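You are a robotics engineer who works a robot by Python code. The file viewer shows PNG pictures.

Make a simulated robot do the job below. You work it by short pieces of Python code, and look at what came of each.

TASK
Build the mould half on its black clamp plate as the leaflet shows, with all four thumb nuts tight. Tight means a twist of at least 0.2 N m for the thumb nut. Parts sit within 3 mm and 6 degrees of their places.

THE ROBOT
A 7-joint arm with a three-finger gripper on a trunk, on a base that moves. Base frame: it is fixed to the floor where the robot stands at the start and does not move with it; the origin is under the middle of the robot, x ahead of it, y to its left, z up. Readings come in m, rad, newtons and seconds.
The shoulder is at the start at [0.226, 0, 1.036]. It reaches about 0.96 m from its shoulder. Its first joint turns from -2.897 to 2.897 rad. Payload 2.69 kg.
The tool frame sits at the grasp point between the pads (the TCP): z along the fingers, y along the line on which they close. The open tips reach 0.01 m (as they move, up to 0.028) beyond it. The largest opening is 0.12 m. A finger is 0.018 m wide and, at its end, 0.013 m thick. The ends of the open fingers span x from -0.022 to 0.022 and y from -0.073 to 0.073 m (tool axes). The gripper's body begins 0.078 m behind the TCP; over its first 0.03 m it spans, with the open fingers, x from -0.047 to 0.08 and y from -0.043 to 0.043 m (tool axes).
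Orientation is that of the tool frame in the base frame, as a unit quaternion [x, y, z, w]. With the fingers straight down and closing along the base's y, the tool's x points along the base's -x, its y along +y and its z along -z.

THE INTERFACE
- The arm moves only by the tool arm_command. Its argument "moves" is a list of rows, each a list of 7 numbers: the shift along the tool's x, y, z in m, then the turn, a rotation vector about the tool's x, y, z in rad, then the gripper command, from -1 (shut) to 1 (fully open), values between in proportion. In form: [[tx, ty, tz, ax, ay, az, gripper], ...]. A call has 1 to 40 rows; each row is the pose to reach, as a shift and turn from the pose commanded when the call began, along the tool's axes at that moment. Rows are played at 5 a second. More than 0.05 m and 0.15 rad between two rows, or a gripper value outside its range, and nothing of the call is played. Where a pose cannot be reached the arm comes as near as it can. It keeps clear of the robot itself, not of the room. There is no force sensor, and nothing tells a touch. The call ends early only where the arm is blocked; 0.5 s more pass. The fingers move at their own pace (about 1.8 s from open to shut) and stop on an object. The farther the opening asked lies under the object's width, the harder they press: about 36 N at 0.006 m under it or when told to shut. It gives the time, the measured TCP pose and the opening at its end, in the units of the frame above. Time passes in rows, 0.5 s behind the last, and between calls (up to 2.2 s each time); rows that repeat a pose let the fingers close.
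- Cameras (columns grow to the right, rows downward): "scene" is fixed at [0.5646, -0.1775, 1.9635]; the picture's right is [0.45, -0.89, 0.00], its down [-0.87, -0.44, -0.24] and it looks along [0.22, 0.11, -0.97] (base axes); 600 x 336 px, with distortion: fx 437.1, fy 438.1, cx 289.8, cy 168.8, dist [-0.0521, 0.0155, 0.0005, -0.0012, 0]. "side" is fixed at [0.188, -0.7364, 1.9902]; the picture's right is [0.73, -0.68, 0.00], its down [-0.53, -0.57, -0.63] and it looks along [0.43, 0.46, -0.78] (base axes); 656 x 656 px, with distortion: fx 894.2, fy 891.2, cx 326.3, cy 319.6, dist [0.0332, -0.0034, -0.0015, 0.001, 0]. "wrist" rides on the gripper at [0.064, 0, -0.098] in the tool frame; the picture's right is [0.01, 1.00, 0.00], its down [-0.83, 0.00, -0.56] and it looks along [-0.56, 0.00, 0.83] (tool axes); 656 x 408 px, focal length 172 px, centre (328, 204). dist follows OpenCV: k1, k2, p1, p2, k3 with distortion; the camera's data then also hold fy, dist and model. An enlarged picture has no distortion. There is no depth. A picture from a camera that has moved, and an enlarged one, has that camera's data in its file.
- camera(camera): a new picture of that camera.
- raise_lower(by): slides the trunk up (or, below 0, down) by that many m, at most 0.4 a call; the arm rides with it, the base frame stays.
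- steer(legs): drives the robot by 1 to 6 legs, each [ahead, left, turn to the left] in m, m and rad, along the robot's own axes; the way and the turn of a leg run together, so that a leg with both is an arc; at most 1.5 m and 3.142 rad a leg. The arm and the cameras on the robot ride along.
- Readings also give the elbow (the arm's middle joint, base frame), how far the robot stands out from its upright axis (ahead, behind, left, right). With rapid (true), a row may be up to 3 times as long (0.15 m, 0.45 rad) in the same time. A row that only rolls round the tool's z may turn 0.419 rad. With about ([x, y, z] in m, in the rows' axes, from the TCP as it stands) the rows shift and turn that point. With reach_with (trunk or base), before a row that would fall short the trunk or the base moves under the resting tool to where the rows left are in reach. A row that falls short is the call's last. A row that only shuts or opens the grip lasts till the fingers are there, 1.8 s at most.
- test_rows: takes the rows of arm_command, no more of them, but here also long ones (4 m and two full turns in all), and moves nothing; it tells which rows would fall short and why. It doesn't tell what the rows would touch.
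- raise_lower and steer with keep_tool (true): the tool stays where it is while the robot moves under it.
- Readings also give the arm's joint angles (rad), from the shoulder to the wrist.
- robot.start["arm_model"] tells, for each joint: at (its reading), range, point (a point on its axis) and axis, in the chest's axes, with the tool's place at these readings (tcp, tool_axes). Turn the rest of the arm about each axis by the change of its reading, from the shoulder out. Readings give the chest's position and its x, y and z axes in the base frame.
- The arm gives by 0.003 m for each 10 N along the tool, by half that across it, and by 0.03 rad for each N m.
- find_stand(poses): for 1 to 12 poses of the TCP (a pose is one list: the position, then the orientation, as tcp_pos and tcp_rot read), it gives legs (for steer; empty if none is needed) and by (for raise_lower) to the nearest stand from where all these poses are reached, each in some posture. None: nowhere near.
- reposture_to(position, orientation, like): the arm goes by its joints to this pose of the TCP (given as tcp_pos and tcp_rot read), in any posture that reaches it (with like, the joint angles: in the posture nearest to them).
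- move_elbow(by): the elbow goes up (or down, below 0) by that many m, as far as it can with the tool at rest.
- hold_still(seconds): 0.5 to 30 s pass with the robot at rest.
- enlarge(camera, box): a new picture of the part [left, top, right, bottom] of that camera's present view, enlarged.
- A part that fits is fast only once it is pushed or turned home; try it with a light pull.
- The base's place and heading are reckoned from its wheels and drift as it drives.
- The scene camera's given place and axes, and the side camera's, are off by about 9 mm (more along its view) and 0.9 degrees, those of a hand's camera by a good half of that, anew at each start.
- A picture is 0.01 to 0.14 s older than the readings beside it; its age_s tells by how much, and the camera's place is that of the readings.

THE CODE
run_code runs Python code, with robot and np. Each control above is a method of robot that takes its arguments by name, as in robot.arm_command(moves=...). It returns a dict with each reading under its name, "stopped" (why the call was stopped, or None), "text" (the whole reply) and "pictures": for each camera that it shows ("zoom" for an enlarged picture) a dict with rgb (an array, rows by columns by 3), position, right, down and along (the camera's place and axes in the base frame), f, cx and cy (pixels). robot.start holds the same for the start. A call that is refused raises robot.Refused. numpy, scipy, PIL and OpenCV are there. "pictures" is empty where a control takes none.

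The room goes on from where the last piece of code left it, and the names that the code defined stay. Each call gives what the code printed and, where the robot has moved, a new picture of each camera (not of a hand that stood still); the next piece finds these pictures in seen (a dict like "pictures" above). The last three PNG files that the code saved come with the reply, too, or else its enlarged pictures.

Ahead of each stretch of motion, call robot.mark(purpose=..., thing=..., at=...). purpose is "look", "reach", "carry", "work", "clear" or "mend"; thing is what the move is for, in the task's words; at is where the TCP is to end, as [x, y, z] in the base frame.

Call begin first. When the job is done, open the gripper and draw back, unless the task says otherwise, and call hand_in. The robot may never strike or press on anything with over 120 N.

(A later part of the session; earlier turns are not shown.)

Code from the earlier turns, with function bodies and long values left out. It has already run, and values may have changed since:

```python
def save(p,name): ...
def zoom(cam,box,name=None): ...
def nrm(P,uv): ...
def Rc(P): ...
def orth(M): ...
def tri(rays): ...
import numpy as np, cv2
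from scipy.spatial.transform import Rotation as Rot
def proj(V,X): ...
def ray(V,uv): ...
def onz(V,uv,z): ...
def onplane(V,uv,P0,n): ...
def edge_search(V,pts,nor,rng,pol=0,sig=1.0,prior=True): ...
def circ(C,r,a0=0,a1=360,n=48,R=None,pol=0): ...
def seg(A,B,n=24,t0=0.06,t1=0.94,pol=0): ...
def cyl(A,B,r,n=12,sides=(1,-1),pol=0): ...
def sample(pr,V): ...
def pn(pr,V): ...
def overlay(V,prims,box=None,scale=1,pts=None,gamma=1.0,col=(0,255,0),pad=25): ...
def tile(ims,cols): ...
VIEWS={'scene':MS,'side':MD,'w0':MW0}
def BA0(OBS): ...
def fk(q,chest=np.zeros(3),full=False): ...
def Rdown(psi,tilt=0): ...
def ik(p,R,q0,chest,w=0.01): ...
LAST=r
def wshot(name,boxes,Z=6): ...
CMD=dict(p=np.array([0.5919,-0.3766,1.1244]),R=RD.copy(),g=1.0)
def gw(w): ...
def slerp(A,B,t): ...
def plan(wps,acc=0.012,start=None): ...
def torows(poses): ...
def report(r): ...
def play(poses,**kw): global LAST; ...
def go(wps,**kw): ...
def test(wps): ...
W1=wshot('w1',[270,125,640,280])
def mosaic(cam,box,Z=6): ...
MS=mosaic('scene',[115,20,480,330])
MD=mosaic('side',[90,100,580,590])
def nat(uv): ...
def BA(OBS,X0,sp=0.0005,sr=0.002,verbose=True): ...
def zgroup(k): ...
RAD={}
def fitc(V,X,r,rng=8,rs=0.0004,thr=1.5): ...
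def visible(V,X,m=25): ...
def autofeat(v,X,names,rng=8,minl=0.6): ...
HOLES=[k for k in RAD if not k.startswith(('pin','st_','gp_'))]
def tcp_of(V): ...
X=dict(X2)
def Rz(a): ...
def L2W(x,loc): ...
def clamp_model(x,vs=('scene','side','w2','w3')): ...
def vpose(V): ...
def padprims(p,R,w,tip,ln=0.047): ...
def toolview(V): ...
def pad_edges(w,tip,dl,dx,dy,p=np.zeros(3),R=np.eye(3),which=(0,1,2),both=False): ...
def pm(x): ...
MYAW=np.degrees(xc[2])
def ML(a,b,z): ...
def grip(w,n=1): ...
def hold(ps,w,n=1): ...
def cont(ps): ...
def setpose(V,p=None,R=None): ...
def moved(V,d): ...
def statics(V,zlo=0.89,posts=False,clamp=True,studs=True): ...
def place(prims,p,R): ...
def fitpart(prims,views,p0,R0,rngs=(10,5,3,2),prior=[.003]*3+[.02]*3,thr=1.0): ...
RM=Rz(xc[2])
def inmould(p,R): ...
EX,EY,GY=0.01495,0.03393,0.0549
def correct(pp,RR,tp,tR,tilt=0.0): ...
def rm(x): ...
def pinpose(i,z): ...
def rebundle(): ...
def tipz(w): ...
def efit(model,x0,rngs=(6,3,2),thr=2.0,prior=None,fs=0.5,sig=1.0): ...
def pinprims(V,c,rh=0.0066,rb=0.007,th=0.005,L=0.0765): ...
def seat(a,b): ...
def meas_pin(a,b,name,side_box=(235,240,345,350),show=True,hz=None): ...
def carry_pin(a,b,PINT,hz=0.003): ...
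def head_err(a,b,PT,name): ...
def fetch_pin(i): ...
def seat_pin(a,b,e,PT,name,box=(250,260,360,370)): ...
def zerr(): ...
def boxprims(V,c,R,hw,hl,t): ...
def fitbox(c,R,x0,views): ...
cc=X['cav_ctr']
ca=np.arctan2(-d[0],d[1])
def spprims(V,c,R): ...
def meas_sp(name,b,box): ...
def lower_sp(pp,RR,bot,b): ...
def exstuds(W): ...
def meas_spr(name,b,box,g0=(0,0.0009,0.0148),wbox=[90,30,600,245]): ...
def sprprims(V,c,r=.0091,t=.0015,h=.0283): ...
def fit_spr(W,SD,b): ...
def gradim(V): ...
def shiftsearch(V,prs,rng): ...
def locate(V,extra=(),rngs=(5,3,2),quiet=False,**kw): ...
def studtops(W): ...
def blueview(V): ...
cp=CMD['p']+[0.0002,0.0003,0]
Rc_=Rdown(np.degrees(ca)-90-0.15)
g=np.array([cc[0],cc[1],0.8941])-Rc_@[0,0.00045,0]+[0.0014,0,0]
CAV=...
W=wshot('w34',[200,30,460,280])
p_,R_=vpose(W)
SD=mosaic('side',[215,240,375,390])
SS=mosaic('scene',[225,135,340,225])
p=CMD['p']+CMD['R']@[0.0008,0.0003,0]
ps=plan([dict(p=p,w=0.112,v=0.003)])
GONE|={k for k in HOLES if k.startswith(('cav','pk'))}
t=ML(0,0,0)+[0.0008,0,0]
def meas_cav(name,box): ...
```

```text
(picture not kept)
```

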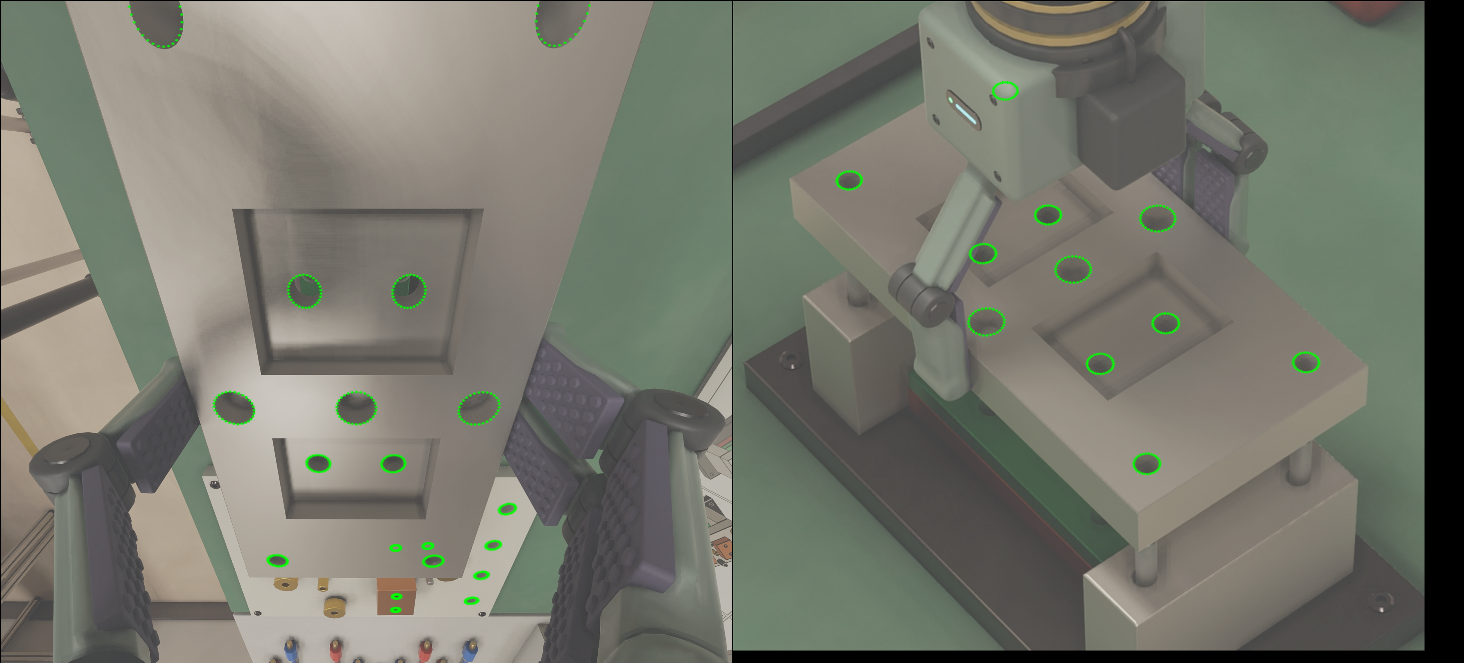

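```python
cp=CMD['p']+[-0.0002,0.0005,0]
go([dict(p=cp+[0,0,-0.004],v=0.003,blend=0),dict(p=cp+[0,0,-0.015],v=0.003)])
assert zerr()<0.0025
go([dict(p=cp+[0,0,-0.036],v=0.008,blend=0),dict(p=cp+[0,0,-0.0428],v=0.003)])
pp,RR=meas_cav('w36',[210,230,375,385])
```

```text
t=147.0 cmd=[ 0.7644 -0.054   0.979 ] err_mm=[-2.5  0.4 -0.2] rot_mrad=[-1.  1. -0.] w=0.104 q=[-1.    1.94  1.26  2.09 -2.04 -1.63  0.47] chestz=1.0351 stop=None
t=148.7 cmd=[ 0.7644 -0.054   0.9512] err_mm=[-0.7  1.  -0.7] rot_mrad=[-1.  1. -0.] w=0.104 q=[-1.    1.91  1.32  2.13 -1.99 -1.59  0.46] chestz=1.035 stop=None
locate: holes 3/3 vs reading [-0.4  0.3  0.4  0.1 -1.7  0.4] vs cmd [-1.3  0.2 -0.6] [-1.4 -1.  -0. ] rms 0.22 n 158 inl 0.82
part: d [ 0.55  0.38  0.75 -0.75  2.22 -2.64] rms 0.35 n 226 inl 0.68 sd [0.16 0.18 0.28 0.6  0.68 0.35]
side only (array([  0.23,   1.12, 957.36]), array([-0.9,  2.2, -2.6]))
part: d [-0.09 -0.47  1.48 -2.49 -0.19 -2.59] rms 0.46 n 208 inl 0.63 sd [0.01 0.01 0.01 0.21 0.39 0.14]
wrist only (array([ -0.35,   0.24, 958.09]), array([-2.5, -0.3, -2.6])) in tool [-0.4582  0.3496 -7.4796]
part: d [ 0.04  0.17  0.24  1.67  1.49 -0.37] rms 0.42 n 431 inl 0.65 sd [0.01 0.01 0.01 0.2  0.35 0.11]
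both (array([ -0.32,   0.41, 958.33]), array([-0.9,  1.3, -3. ]))
at 149 s; pictures: scene, wrist, side, blank.png, a.png
```

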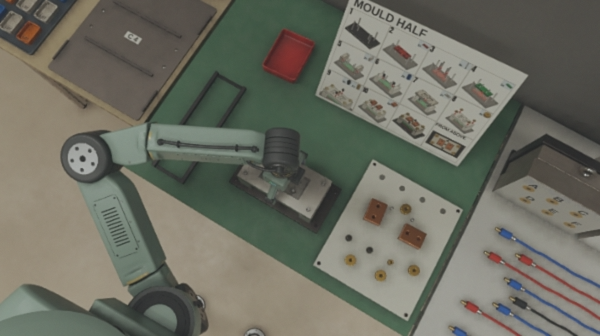

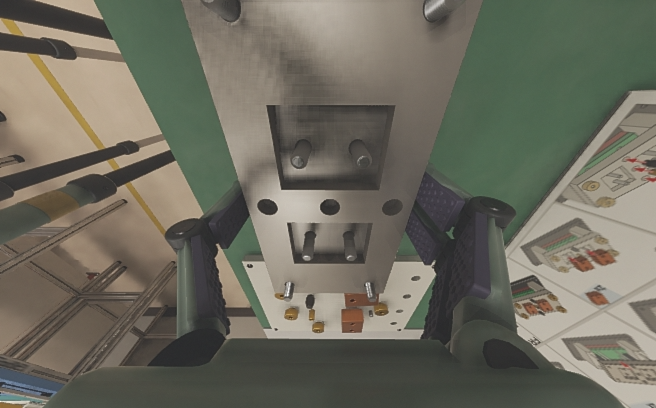

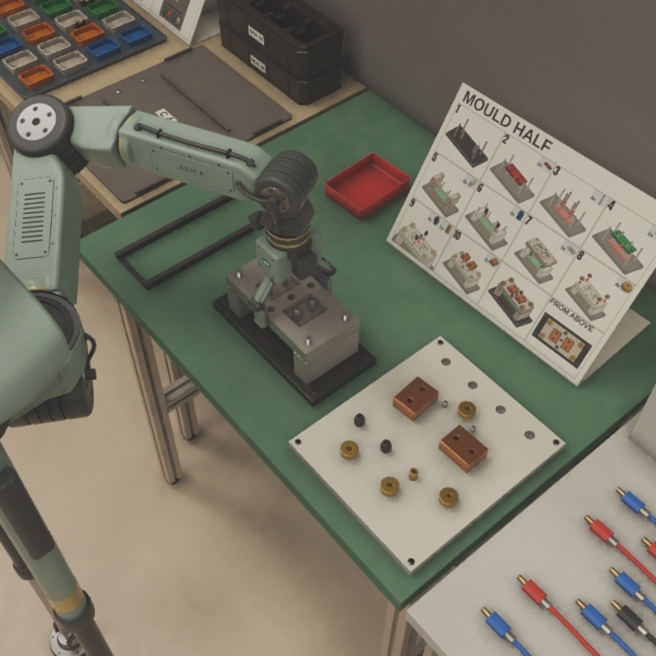

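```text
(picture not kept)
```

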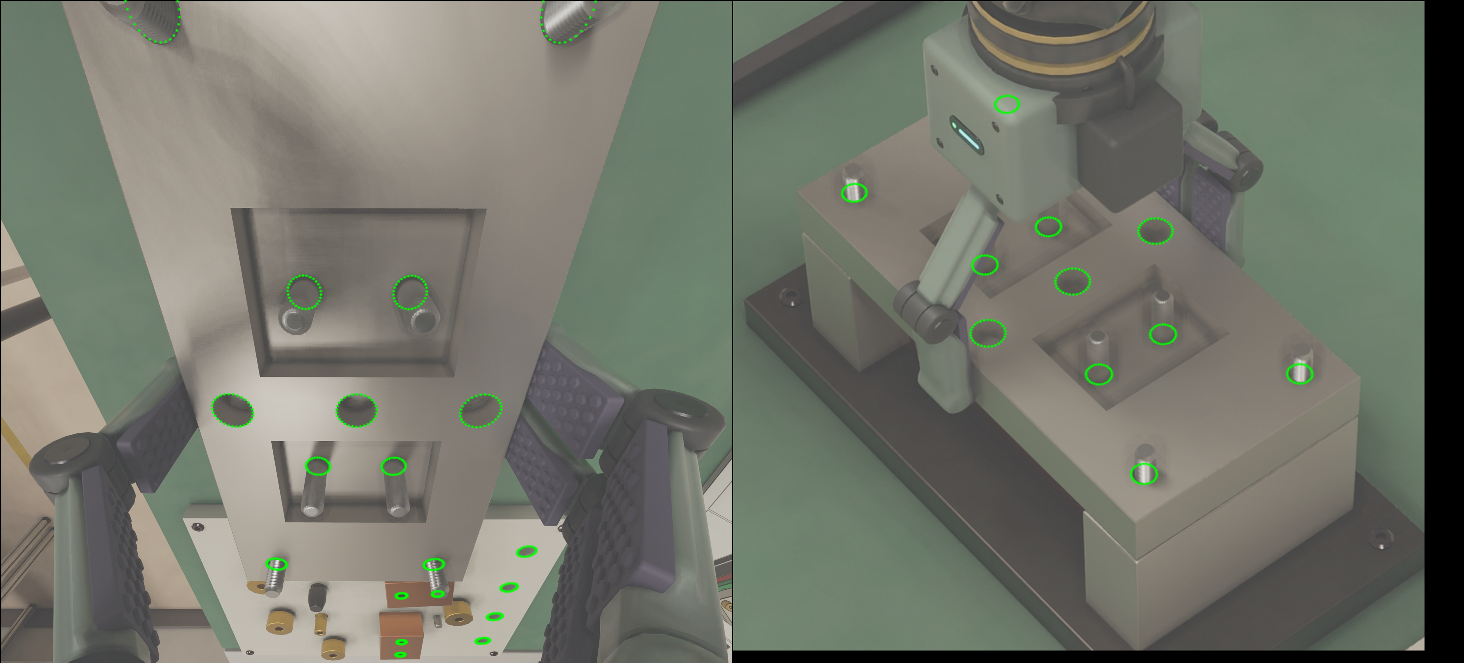

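```python
CAVP=(pp,RR)
def nutprims(V,c,yaw,rc=0.0146,h=0.0147,rh=0.0044,hole=True,lower=True):
    "origin at the top centre; yaw = direction of a flat's normal"
    out=[]; v=V['p']-c
    for k in range(12):
        a=yaw+k*np.pi/6; A=rc*np.array([np.cos(a-np.pi/12),np.sin(a-np.pi/12),0]); B=rc*np.array([np.cos(a+np.pi/12),np.sin(a+np.pi/12),0])
        f=(np.cos(NY0+k*np.pi/6)*v[0]+np.sin(NY0+k*np.pi/6)*v[1]-0.014)/np.linalg.norm(v)
        if f<0: out.append(seg(A-[0,0,.0004],B-[0,0,.0004],n=6,t0=.15,t1=.85))
        elif f>0.08 and lower: out.append(seg(A-[0,0,h],B-[0,0,h],n=6,t0=.15,t1=.85))
    if hole: out.append(circ([0,0,0],rh,n=24))
    return out
NUT={}; ims=[]
for k in ('nut1','nut2','nut3','nut4'):
    c=X[k]; vs=[V for V in (MS,MD,W1,VIEWS['w7'],VIEWS['w8']) if visible(V,c,120)]; best=None
    for NY0 in np.radians([0,7.5,15,22.5]):
        mdl=lambda x:[(V,q) for V in vs for q in place(nutprims(V,c,x[3],x[4],x[5]),x[:3],np.eye(3))]
        x,I=efit(mdl,[*c,NY0,.0146,.0143],rngs=(4,3,2),thr=1.5)
        if best is None or I['inl']>best[0]: best=(I['inl'],x,mdl(x))
    inl,x,mm=best; NUT[k]=x; print(k,x[:3],np.degrees(x[3])%30,x[4:]*1000,round(inl,2),len(vs))
    ims+=[overlay(V,[q for U,q in mm if U is V],scale=s,pad=12,gamma=.7) for V,s in((MS,2.6),(MD,1.7))]
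W=VIEWS['w23']; u=proj(W,ML(-.0359,-.0859,.964)); tk=[proj(W,ML(-.0359-.0039,-.0859,z)) for z in np.arange(.955,.9725,.002)]
save(tile([tile(ims,4),overlay(W,[],box=[u[0]-90,u[1]-130,u[0]+90,u[1]+110],scale=2,pts=[proj(W,ML(-.0359+.0028,-.0859-.0028,z)) for z in np.arange(.955,.9725,.002)])],2),'a.png')
```

```text
nut1 [ 0.8468 -0.3504  0.893 ] 5.965713205747671 [13.5667 16.2496] 0.73 5
nut2 [ 0.671  -0.2815  0.8927] 3.0191881018323685 [13.6932 15.402 ] 0.73 3
nut3 [ 0.6713 -0.362   0.8928] 10.219267089253362 [13.6376 13.9605] 0.76 3
nut4 [ 0.7192 -0.4288  0.8926] 4.302392404360248 [13.669  14.0576] 0.78 3
at 149 s; pictures: none, as the robot has not moved
```

```python
save(tile([tile(ims,4),overlay(W,[],box=[u[0]-90,u[1]-130,u[0]+90,u[1]+110],scale=2,pts=[proj(W,ML(-.0359+.0028,-.0859-.0028,z)) for z in np.arange(.955,.9725,.002)])],2),'a.png'); print(tile(ims,4).shape)
z=zoom('wrist',[270,270,310,310]); save(z,'b.png')
```

```text
(532, 1048, 3)
at 149 s; pictures: b.png
```

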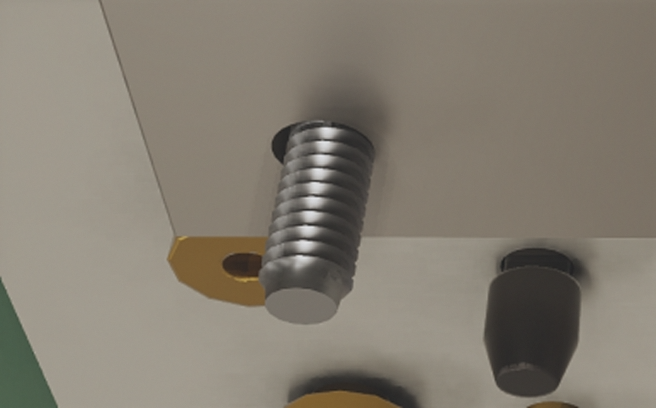

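View /workdir/runs/start0/a.png

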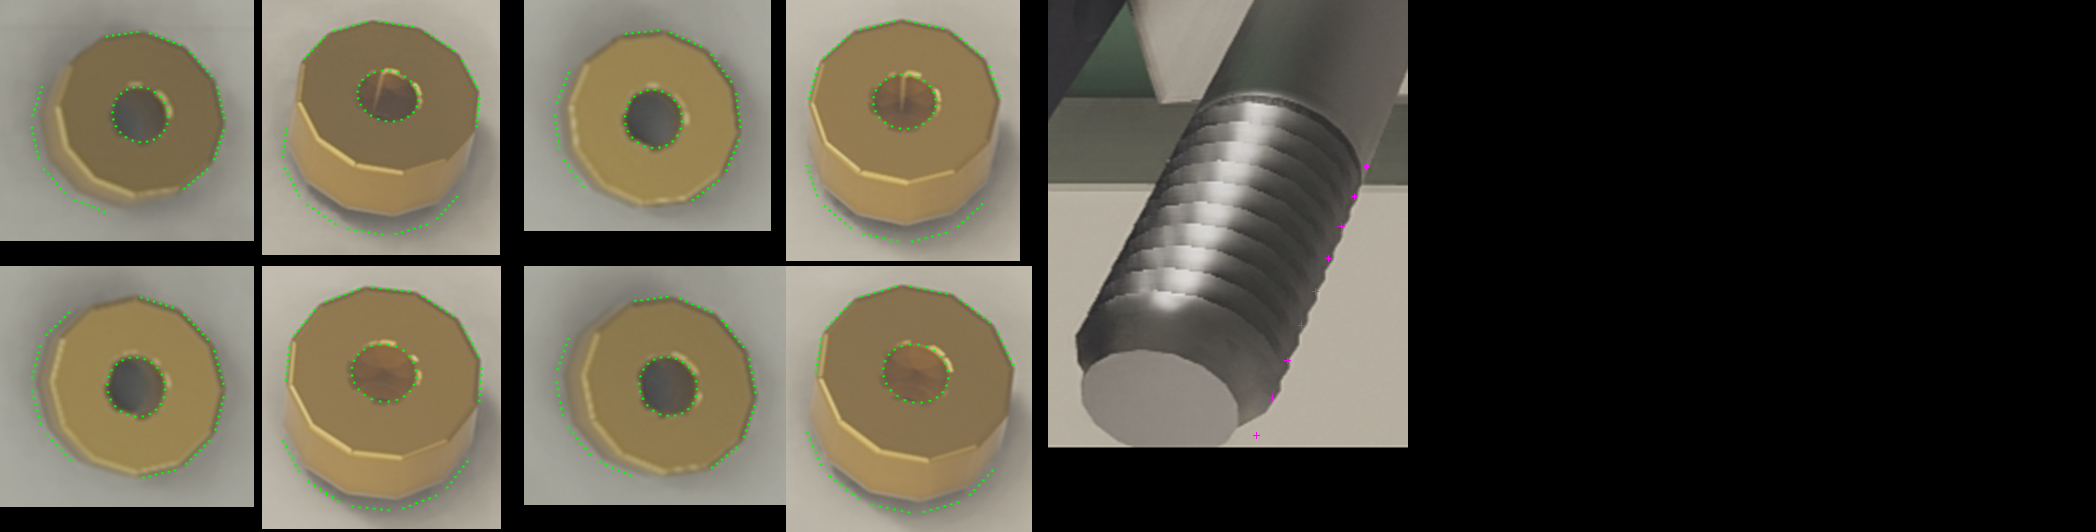

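```python
for k in ('nut1','nut2','nut3','nut4'):
    c=X[k]; vs=[V for V in (MS,MD,W1,VIEWS['w7'],VIEWS['w8']) if visible(V,c,120)]; NY0=NUT[k][3]
    mdl=lambda x:[(V,q) for V in vs for q in place(nutprims(V,c,x[3],x[4],x[5]),x[:3],np.eye(3))]
    x,I=efit(mdl,[*NUT[k][:5],.0112],rngs=(4,3,2),thr=1.5); NUT[k]=x; print(k,x[:3],np.degrees(x[3])%30,x[4:]*1000,round(I['inl'],2))
z=zoom('wrist',[275,288,385,340]); save(z,'b.png')
V=VIEWS['w23']; z2=overlay(VIEWS['w33'],[],box=[(440-60)*6,(165-30)*6,(570-60)*6,(240-30)*6],gamma=.8); save(z2,'a.png')
```

```text
nut1 [ 0.8468 -0.3504  0.8931] 5.780092277268905 [13.5056 11.1895] 0.92
nut2 [ 0.6711 -0.2814  0.8928] 3.1990748304824828 [13.5996 10.7689] 0.92
nut3 [ 0.6714 -0.362   0.8927] 10.321163307478484 [13.6019 10.7105] 0.93
nut4 [ 0.7192 -0.4288  0.8927] 5.28816428750185 [13.6167 10.4973] 0.96
at 149 s; pictures: b.png, a.png
```

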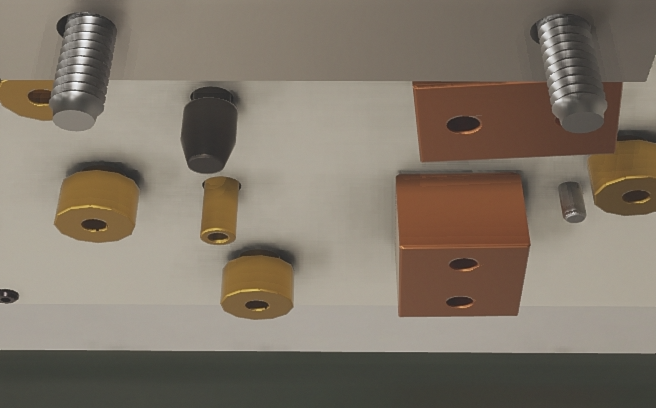

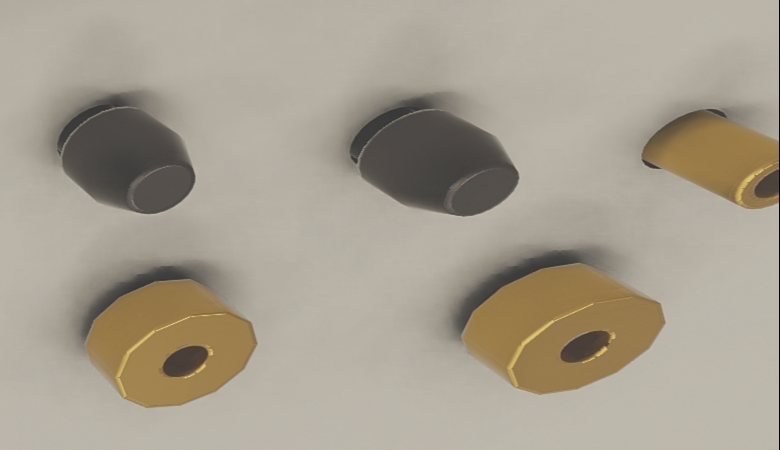

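```python
p=CMD['p'].copy()
robot.mark(purpose='clear',thing='cavity plate',at=[p[0],p[1],1.02])
ps=[(p+[0,0,0.0005],CMD['R'],gw(0.12))]*2
BIAS=np.array([0.0011,-0.0002,0])
ZN=0.9053; NOFF=np.array([0,0.0006,0])
Rn=Rdown(33.2); g=np.r_[NUT['nut2'][:2],ZN]-Rn@NOFF+BIAS
ps+=plan([dict(p=[p[0],p[1],1.02],v=0.03,blend=0.025),dict(p=[g[0]+0.02,g[1]+0.05,1.01],R=Rdown(0),w=0.06,blend=0.05),dict(p=g+[0,0,0.035],R=Rn,w=0.04,v=0.03,blend=0.01),dict(p=g+[0,0,0.002],v=0.012)],start=cont(ps))
robot.mark(purpose='reach',thing='thumb nut',at=[*g])
play(ps)
def nut_in_tool(W,c,yaw,rngs=(14,7,3,2),free_z=False,lower=True):
    global NY0
    NY0=yaw; p_,R_=vpose(W)
    s=shiftsearch(W,place(nutprims(W,c,yaw,.0136,.0108,lower=lower),c,np.eye(3)),24)
    c1=onz(W,proj(W,c)+s[0],c[2]) if s is not None else c
    mdl=lambda x:[(W,q) for q in place(nutprims(W,c,x[3],.0136,.0108,lower=lower),x[:3],np.eye(3))]
    x,I=efit(mdl,[*c1,yaw],rngs=(6,4,2,2),thr=1.2,prior=[.002,.002,.001 if free_z else 1e-5,.1])
    psi=np.arctan2(-R_[1,0],-R_[0,0]); rel=(np.degrees(x[3]-psi)+15)%30-15
    t=R_.T@(x[:3]-p_); print('nut in tool',(t*1000).round(2),'flat vs hand %.1f deg'%rel,'inl %.2f'%I['inl']); return t,rel,x,[q for _,q in mdl(x)]
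W=wshot('w37',[273,135,383,215]); setpose(W); t,rel,x,pr=nut_in_tool(W,NUT['nut2'][:3],NUT['nut2'][3])
SD=mosaic('side',[210,230,375,385]); SS=mosaic('scene',[230,135,345,230])
CAVP=fitpart(CAV,[SD,SS],*CAVP,rngs=(4,3,2)); print(inmould(*CAVP))
save(overlay(W,pr,scale=1.3,pad=60,gamma=.7),'a.png')
```

```text
t=154.7 cmd=[ 0.6725 -0.2821  0.9073] err_mm=[-1.5  0.7  0.4] rot_mrad=[ 1. -4.  3.] w=0.0396 q=[-0.32  1.85  1.42  2.11 -1.88 -1.55 -2.39] chestz=1.0356 stop=None
nut in tool [ 0.77  0.32 15.16] flat vs hand -0.4 deg inl 0.91
part: d [ 0.2  -0.01 -0.49 -3.96  2.78  0.82] rms 0.43 n 242 inl 0.37 sd [0.04 0.04 0.07 0.78 1.11 0.38]
(array([ -0.12,   0.42, 957.84]), array([-5. ,  3.8, -2.1]))
at 155 s; pictures: scene, wrist, side, blank.png, a.png
```

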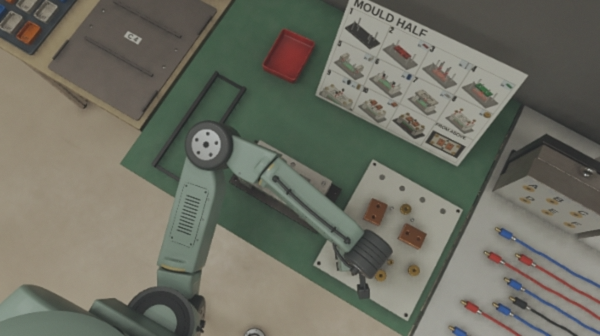

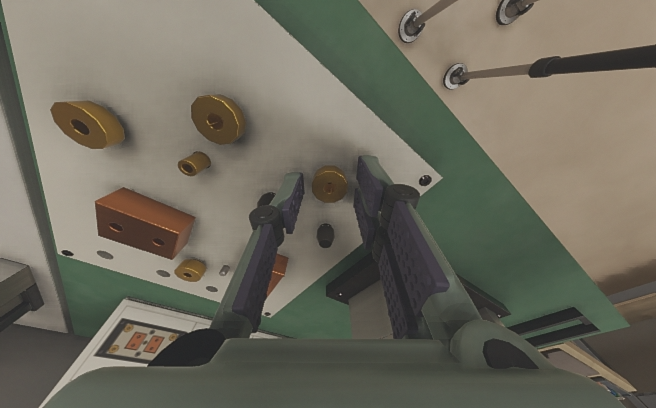

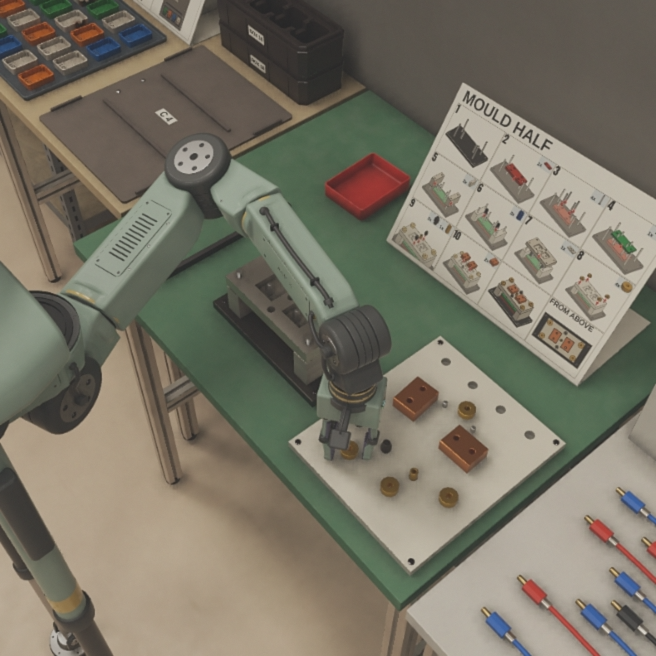

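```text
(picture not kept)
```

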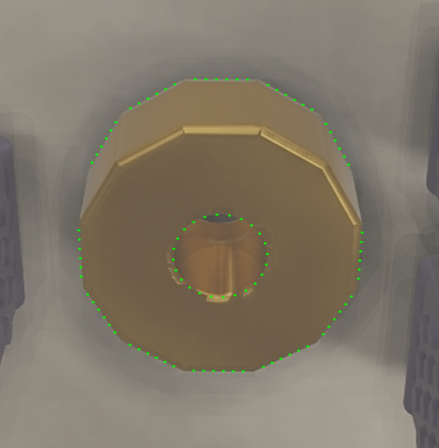

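```python
NOFF=np.array([0,0.0006,0.0125])
def grab_nut(t):
    p=CMD['p']+CMD['R']@(t-NOFF)
    ps=plan([dict(p=p,w=0.033,v=0.003)]); play(hold(ps,0.018,2))
    assert 0.023<LAST['width']<0.0285
def psi_for(a,b,j7=-2.84):
    q=np.array(LAST['joint angles']); ch=np.array(LAST['chest position'])
    q,e,el=ik(ML(a*.0359,b*.0859,0.995),Rdown(-90),np.array([-0.9,1.88,1.25,2.1,-2.0,-1.68,0.3]),ch,w=0.001)
    return -90+np.degrees(q[6]-j7)
def carry_nut(a,b,psi):
    p=CMD['p'].copy(); R=Rdown(psi); t=ML(a*.0359,b*.0859,0.990)-R@NOFF+BIAS
    robot.mark(purpose='carry',thing='thumb nut',at=[t[0],t[1],0.994])
    go([dict(p=p+[0,0,0.012],v=0.008,blend=0),dict(p=[p[0],p[1],1.03],R=slerp(CMD['R'],R,0.25),v=0.035,blend=0.035),dict(p=[t[0],t[1],1.03],R=R,blend=0.014),dict(p=t,v=0.008)])
for a in(1,-1):
    for b in(1,-1): print(a,b,psi_for(a,b))
grab_nut(t); carry_nut(-1,-1,psi_for(-1,-1))
PK=[0.0277,0.0208]
def cavprims(V):
    out=[circ([a*.039,0,0],.0063,n=30) for a in(1,0,-1)]
    for b in(1,-1):
        c=[np.array([u*PK[0],b*EY+v*PK[1],0]) for u,v in((1,1),(1,-1),(-1,-1),(-1,1))]; out+=[seg(c[i],c[(i+1)%4],n=14) for i in range(4)]
    c=[np.array([u*.0519,v*.1008,-.0002]) for u,v in((1,1),(1,-1),(-1,-1),(-1,1))]; v=CAVP[1].T@(V['p']-CAVP[0])
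    out+=[seg(c[i],c[(i+1)%4],n=24) for i in range(4) if (v-c[i])@np.cross(c[(i+1)%4]-c[i],[0,0,-1])<0]
    return out
W=VIEWS['w36']; CAVP=fitpart(CAV,[W],ML(-.0003,.0003,.958),RM@Rz(-.0026),rngs=(4,3,2),prior=[.001,.001,.001,1e-4,1e-4,.01]); print(inmould(*CAVP))
def mdl(x):
    global PK
    PK=x; return [(W,q) for q in place(cavprims(W),*CAVP)]
x,I=efit(mdl,PK,rngs=(10,5,2)); PK=x; print(PK,I['inl'])
def mloc(W,quiet=False):
    setpose(W); ex=[q for q in place(cavprims(W),*CAVP) if ((sample(q,W)[0]-W['p'])@W['R'][:,2]).min()>0.02]
    return locate(W,extra=ex+[q for q in studtops(W) if not any(np.hypot(*(q[1]-ML(a*.0359,b*.0859,0))[:2])<.01 for a,b in NUTON)],studs=False,quiet=quiet)
NUTON=[(-1,-1)]
W=wshot('w38',[130,40,530,290]); pr=mloc(W); p_,R_=vpose(W)
t,rel,x,pn_=nut_in_tool(W,p_+R_@NOFF,np.arctan2(-R_[1,0],-R_[0,0]),free_z=True); print('nut',inmould(x[:3],RM)[0])
save(overlay(W,pr+pn_,box=[0,0,2400,1500],scale=0.5,gamma=.7),'a.png')
```

```text
1 1 109.48722377502384
1 -1 89.21770832996563
-1 1 103.76710496224422
-1 -1 80.57240091396847
t=156.0 cmd=[ 0.672  -0.2828  0.9046] err_mm=[-1.8  0.4  1.1] rot_mrad=[-1. -4.  3.] w=0.0253 q=[-0.32  1.84  1.43  2.11 -1.87 -1.55 -2.39] chestz=1.0357 stop=None
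t=159.5 cmd=[ 0.7249 -0.1386  1.0025] err_mm=[-0.9  0.2 -2. ] rot_mrad=[-1.  2.  6.] w=0.0253 q=[-0.79  1.97  1.2   2.1  -2.1  -1.66 -2.82] chestz=1.0358 stop=None
part: d [-0.07 -0.03  0.17 -0.02 -0.    0.54] rms 0.48 n 207 inl 0.63 sd [0.01 0.01 0.01 0.05 0.05 0.12]
(array([ -0.37,   0.27, 958.17]), array([-0. , -0. , -2.1]))
[0.0287 0.0217] 0.7114093959731543
locate: holes 3/3 vs reading [ 0.3 -1.4  0.9  3.4  2.4 -1. ] vs cmd [-0.7 -0.3 -0.6] [1.2 4.8 5.1] rms 0.40 n 202 inl 0.48
nut in tool [ 0.08  0.63 12.85] flat vs hand -0.3 deg inl 0.86
nut [-35.57 -86.46 989.08]
at 159 s; pictures: scene, wrist, side, blank.png, a.png
```

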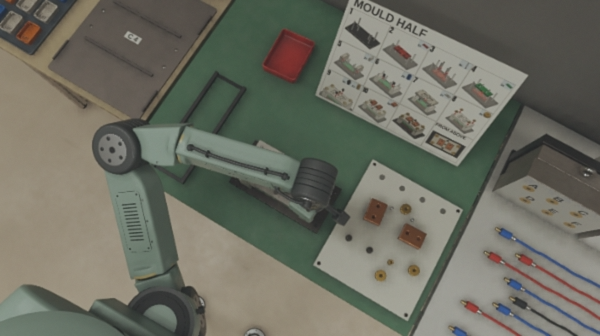

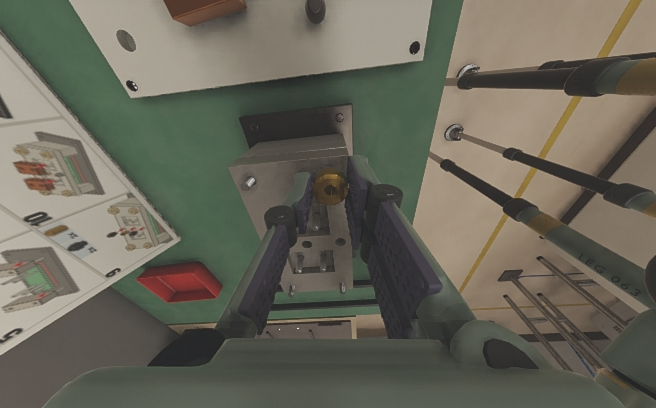

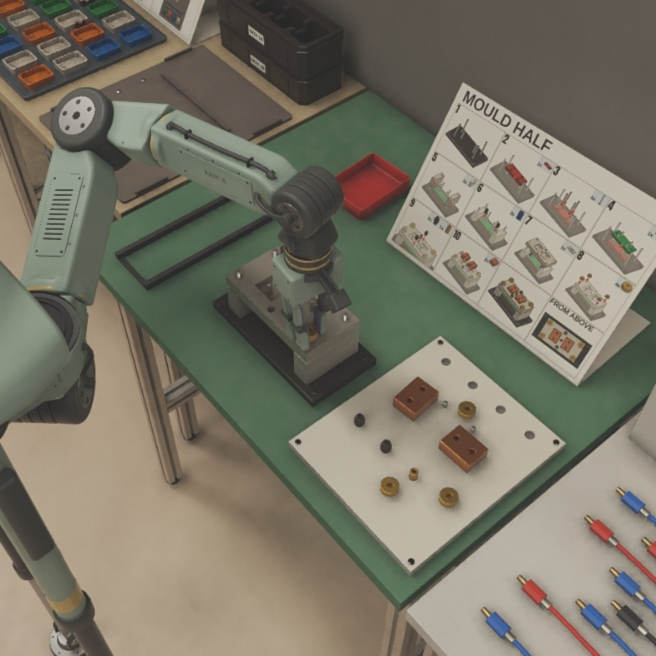

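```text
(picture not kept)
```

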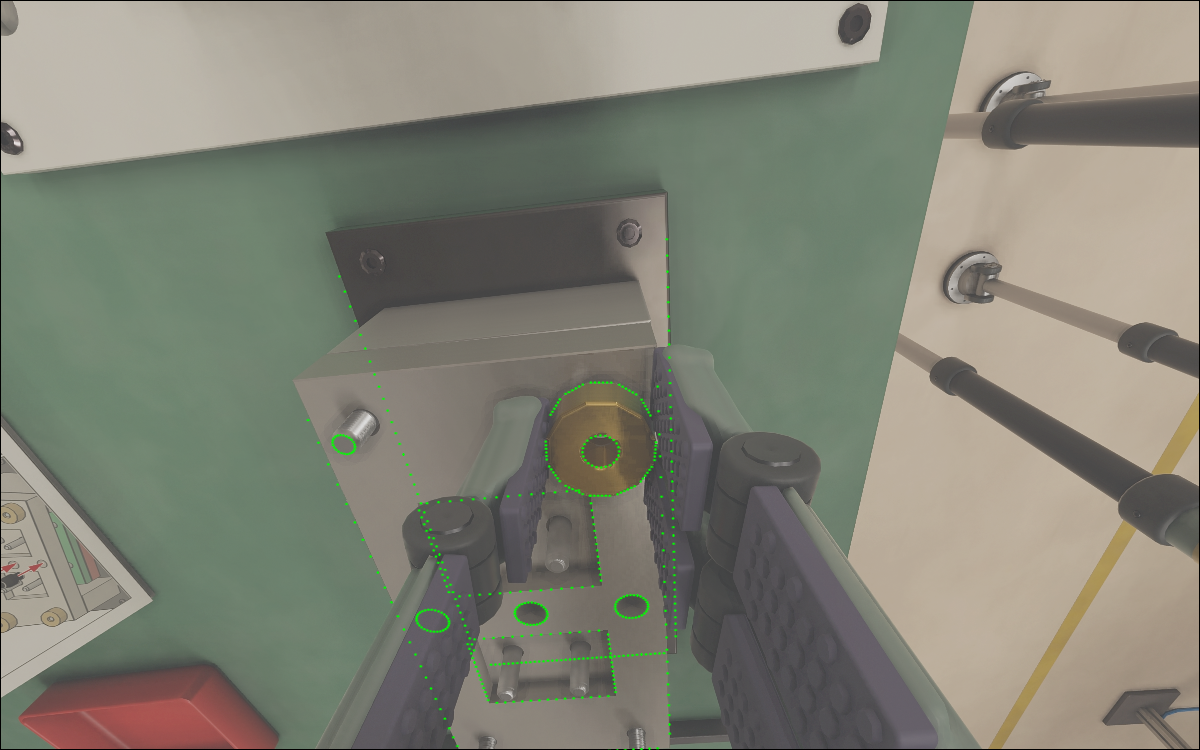

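```python
cp=CMD['p']+[-0.0002,0.0005,0]
go([dict(p=cp+[0,0,-0.001],v=0.001,blend=0),dict(p=cp+[0,0,-0.0075],v=0.002)])
def nut_state(name,wbox=[200,60,460,270],show=False,quiet=False):
    W=wshot(name,wbox); pr=mloc(W,quiet=quiet); p_,R_=vpose(W)
    t,rel,x,pn_=nut_in_tool(W,p_+R_@NT,np.arctan2(-R_[1,0],-R_[0,0])+np.radians(NREL),free_z=True); print('nut',inmould(x[:3],RM)[0])
    if show: save(overlay(W,pr+pn_,box=[0,0,*W['rgb'].shape[1::-1]],scale=0.5,gamma=.7),'a.png')
    VIEWS.pop(name); return t,rel,x,p_,R_
NT=t.copy(); NREL=rel
t,rel,x,p_,R_=nut_state('w39')
ZTH=5.76
rows=[[0,0,0,0,0,ZTH*(i+1)/14,CMD['g']] for i in range(14)]
print(robot.test_rows(moves=rows)['text'])
rows=[[0,0,0.0001*(i+1),0,0,ZTH*(i+1)/14,CMD['g']] for i in range(14)]
print(robot.test_rows(moves=rows)['text'])
```

```text
t=160.9 cmd=[ 0.7247 -0.1381  0.995 ] err_mm=[-0.8 -0.5 -0.3] rot_mrad=[2. 1. 6.] w=0.0253 q=[-0.79  1.96  1.22  2.11 -2.09 -1.65 -2.83] chestz=1.0358 stop=None
locate: holes 2/2 vs reading [-0.7 -1.2 -0.   2.8  0.1 -0.5] vs cmd [-1.7 -1.1  0.2] [3.  1.3 5.1] rms 0.43 n 174 inl 0.42
nut in tool [ 0.06  0.63 12.84] flat vs hand -0.4 deg inl 0.81
nut [-36.67 -86.82 982.38]
every row is in reach
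every row is in reach
at 161 s; pictures: scene, wrist, side, blank.png
```

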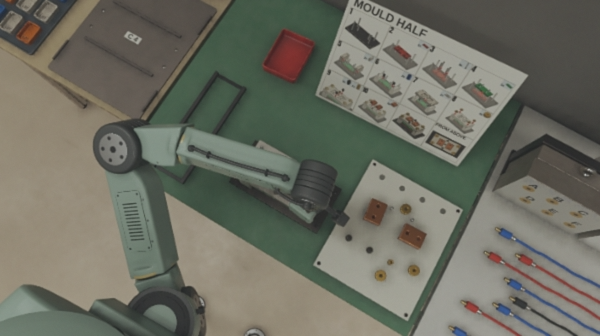

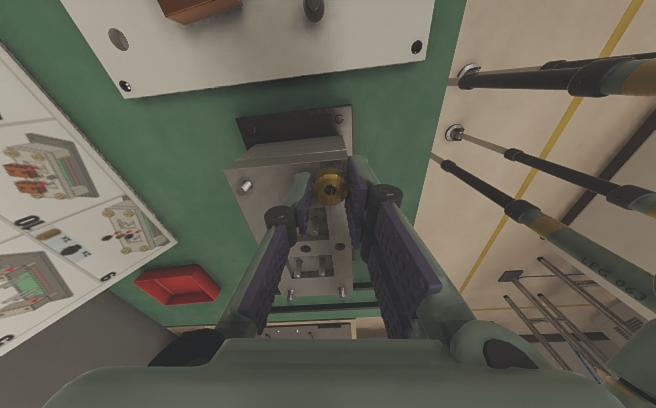

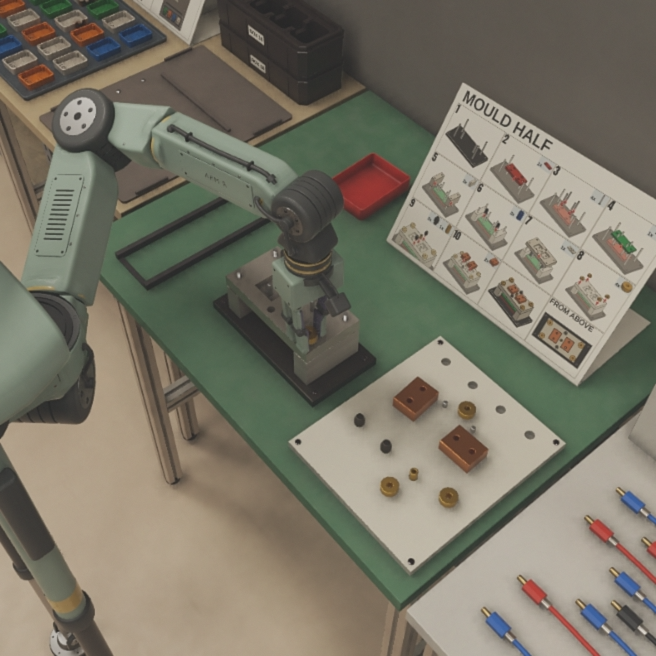

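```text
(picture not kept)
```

```python
go([dict(p=CMD['p']+[0.0003,0.0004,-0.0025],v=0.001)])
t,rel,x,p_,R_=nut_state('w39',wbox=[130,40,530,290],show=True)
```

```text
t=162.0 cmd=[ 0.725  -0.1377  0.9925] err_mm=[-3.  -0.1 -0.3] rot_mrad=[-4.  2.  3.] w=0.0253 q=[-0.79  1.96  1.22  2.12 -2.08 -1.65 -2.83] chestz=1.0358 stop=None
locate: holes 3/3 vs reading [ 1.7 -1.4  0.7  2.4  2.5 -0.3] vs cmd [-1.6 -0.7  0.3] [-1.9  5.4  4.1] rms 0.43 n 204 inl 0.49
nut in tool [ 0.07  0.64 12.89] flat vs hand -0.4 deg inl 0.86
nut [-36.42 -86.03 979.88]
at 162 s; pictures: scene, wrist, side, blank.png, a.png
```

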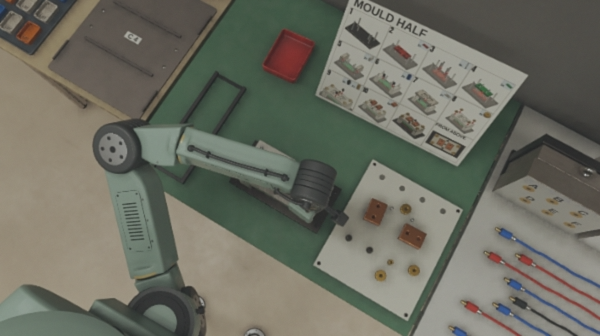

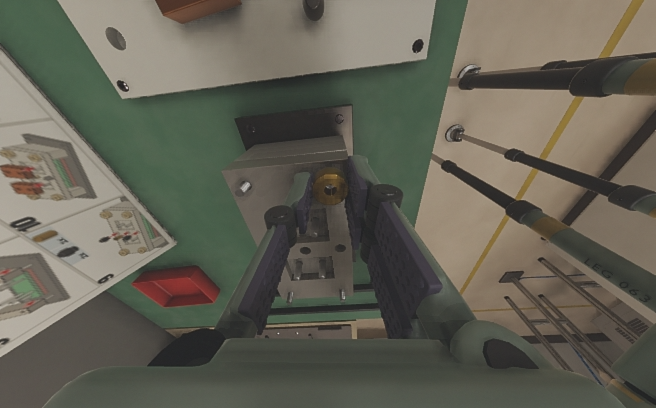

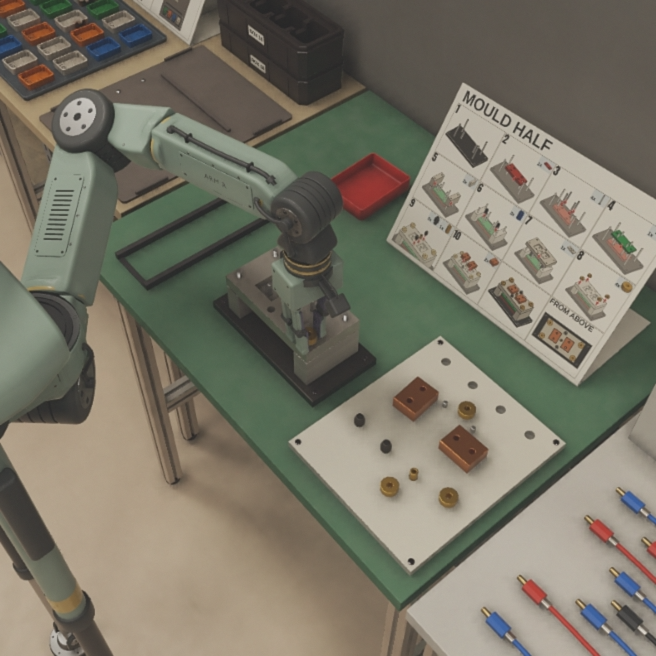

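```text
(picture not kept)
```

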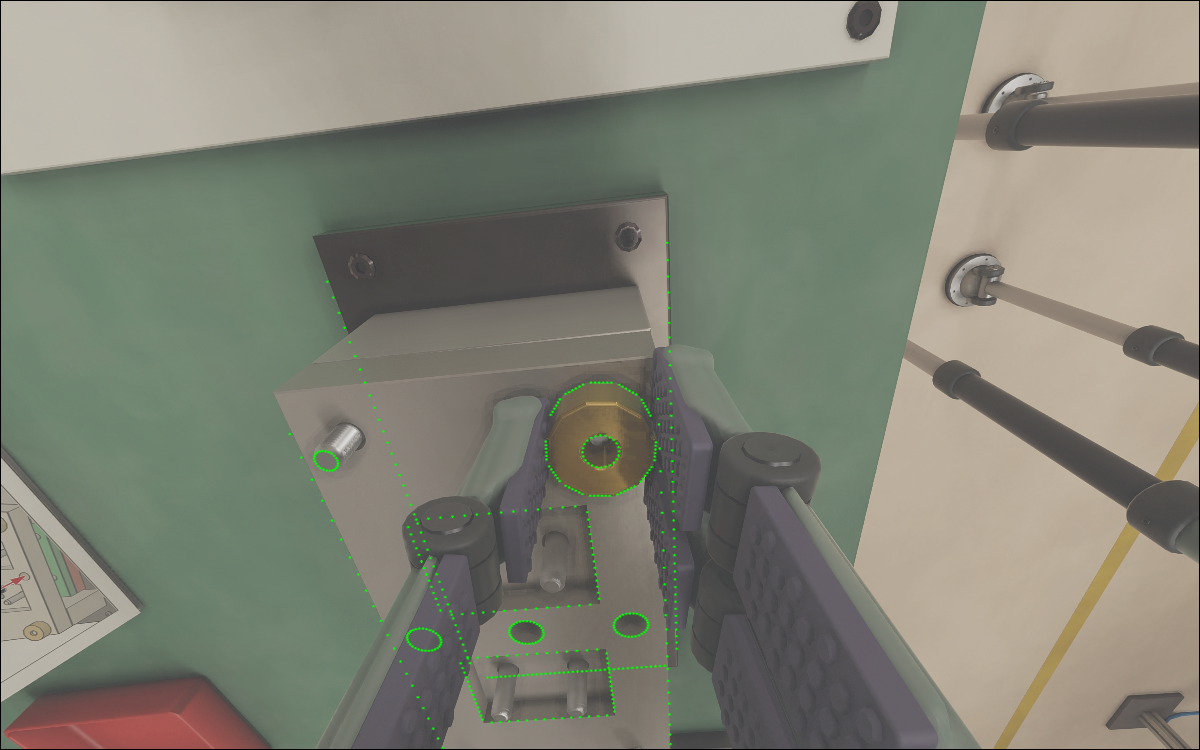

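```python
go([dict(p=CMD['p']+[0.0003,0.0001,-0.003],v=0.0012)])
t,rel,x,p_,R_=nut_state('w39',wbox=[130,40,530,290])
z=zoom('side',[285,310,345,370]); save(z,'a.png')
```

```text
t=162.7 cmd=[ 0.7253 -0.1376  0.9895] err_mm=[-2.7 -0.4  2.1] rot_mrad=[-1.  4.  4.] w=0.0253 q=[-0.79  1.95  1.22  2.12 -2.08 -1.64 -2.83] chestz=1.0358 stop=None
locate: holes 3/3 vs reading [ 1.1 -1.4 -0.   2.9  1.  -1.8] vs cmd [-1.9 -1.   1.6] [0.1 6.  2.8] rms 0.45 n 197 inl 0.47
nut in tool [ 0.09  0.67 13.05] flat vs hand -0.2 deg inl 0.85
nut [-36.49 -86.18 978.06]
at 163 s; pictures: scene, wrist, side, blank.png, a.png
```

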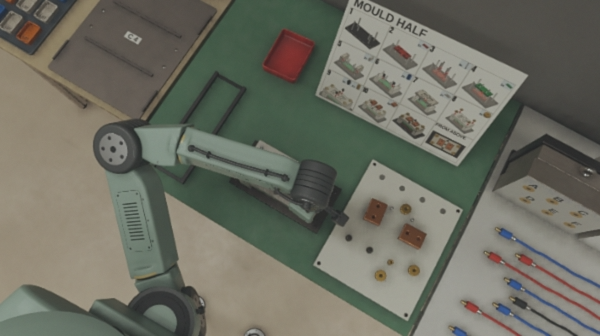

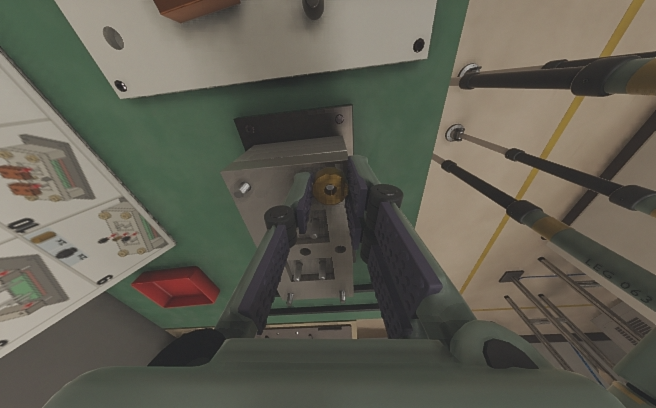

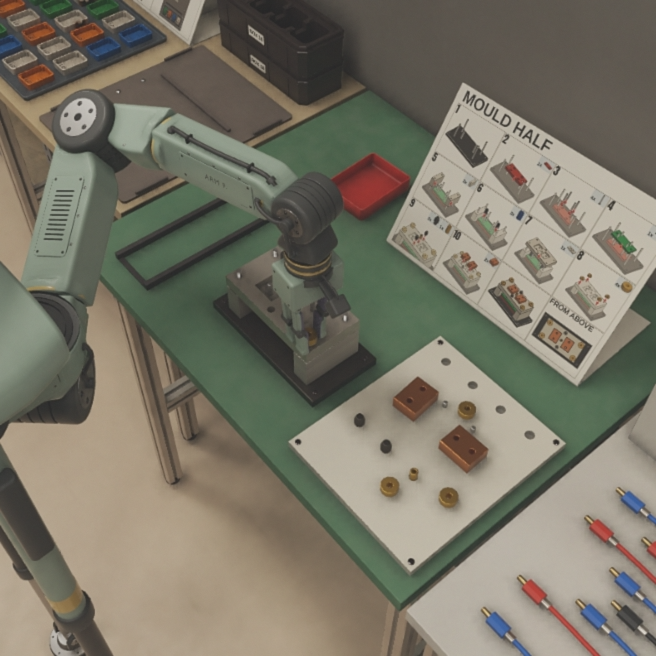

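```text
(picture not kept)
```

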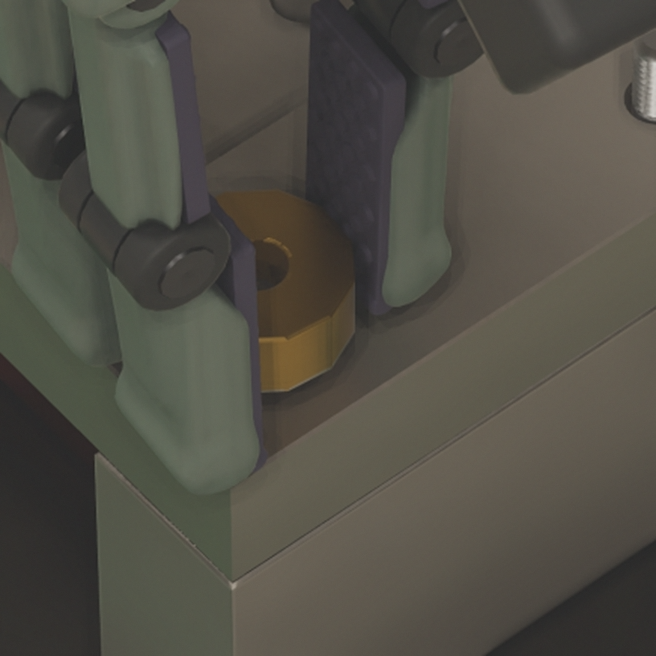

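```python
def rows_play(rows,**kw):
    "rows given directly (unwrapped rolls)"
    global LAST
    r=robot.arm_command(moves=[[float(v) for v in row] for row in rows],**kw); LAST=r
    e=rows[-1]; CMD.update(p=CMD['p']+CMD['R']@np.array(e[:3]),R=CMD['R']@Rot.from_rotvec(e[3:6]).as_matrix(),g=e[6])
    report(r)
    if r['stopped'] or 'short' in r['text']: print(r['text']); raise RuntimeError('stopped')
    return r
NAX=np.array([0,0.0005,0])
def rollrows(th0,th1,z0,z1,g,step=0.412,ease=False):
    n=int(np.ceil(abs(th1-th0)/step-1e-9)); out=[]
    for i in range(1,n+1):
        s=i/n; th=th0+(th1-th0)*s; d=NAX-Rz(th)@NAX
        out.append([d[0],d[1],z0+(z1-z0)*s,0,0,th,g])
    return out
robot.mark(purpose='work',thing='thumb nut',at=[*CMD['p']])
rows=rollrows(0,np.radians(330),0,0.0009,CMD['g'])
try: rows_play(rows)
except robot.Refused as e: print('refused',e)
t,rel,x,p_,R_=nut_state('w39',wbox=[130,40,530,290])
```

```text
t=165.8 cmd=[ 0.7253 -0.1373  0.9886] err_mm=[-3.2 -0.4  0.6] rot_mrad=[-3.  2.  1.] w=0.0253 q=[-0.71  1.77  1.13  2.12 -1.98 -1.82  2.84] chestz=1.0355 stop=None
locate: holes 4/4 vs reading [ 1.8 -0.6  1.4 -1.5 -1.8  2. ] vs cmd [-2.1 -1.1  1.9] [-3.4 -0.6  3.3] rms 0.41 n 200 inl 0.45
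nut in tool [ 0.13  0.67 12.99] flat vs hand -0.1 deg inl 0.80
nut [-36.47 -86.49 977.49]
at 166 s; pictures: scene, wrist, side, blank.png
```

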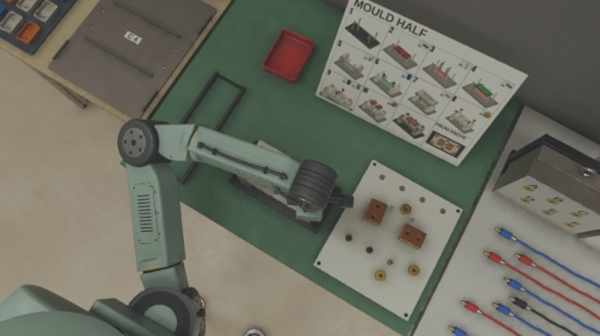

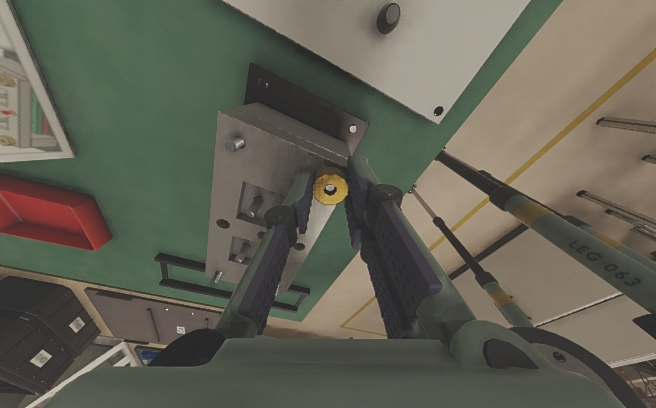

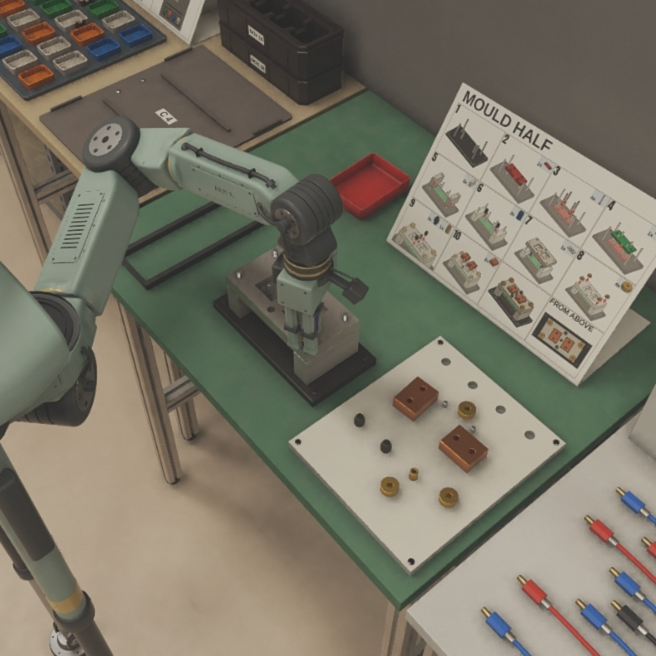

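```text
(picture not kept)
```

```python
GO=gw(0.036); GC=gw(0.018); TH=np.radians(330)
rows=[[0,0,-0.0014,0,0,0,GC],[0,0,-0.0014,0,0,0,GO]]+rollrows(0,-TH,-0.0014,-0.0014,GO)
rows_play(rows)
def side_nut(a,b,z0,yaw,show=True):
    global NY0
    c=ML(a*.0359,b*.0859,z0); u=proj(MD,c)/6+[90,100]
    SD=mosaic('side',[u[0]-54,u[1]-54,u[0]+55,u[1]+55]); NY0=yaw
    mdl=lambda x:[(SD,q) for q in place(nutprims(SD,c,x[1],.0136,.0108),c+[x[2],x[3],x[0]],np.eye(3))]
    x,I=efit(mdl,[0,yaw,0,0],rngs=(6,3,2),thr=1.2,prior=[.002,.1,.00005,.00005]); print('side: nut top %.2f yaw %.1f inl %.2f'%((z0+x[0])*1000,np.degrees(x[1])%30,I['inl']))
    if show: save(overlay(SD,[q for _,q in mdl(x)],scale=2,pad=40,gamma=.7),'a.png')
    return z0+x[0]
NT=NOFF.copy(); t,rel,x,p_,R_=nut_state('w39',wbox=[130,40,530,290])
side_nut(-1,-1,x[2],x[3])
```

```text
t=169.7 cmd=[ 0.7253 -0.1376  0.99  ] err_mm=[-1.4  0.2 -0.9] rot_mrad=[-1.  4.  3.] w=0.0359 q=[-0.79  1.96  1.23  2.12 -2.08 -1.64 -2.82] chestz=1.036 stop=None
locate: holes 3/3 vs reading [ 0.8 -0.8  1.2  2.8  3.  -0.6] vs cmd [-1.2  0.3  0.5] [1.8 6.9 3.2] rms 0.48 n 221 inl 0.53
nut in tool [ 1.53  1.36 13.46] flat vs hand -0.8 deg inl 0.97
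nut [-36.63 -86.17 977.07]
side: nut top 976.53 yaw 20.6 inl 0.84
at 170 s; pictures: scene, wrist, side, blank.png, a.png
```

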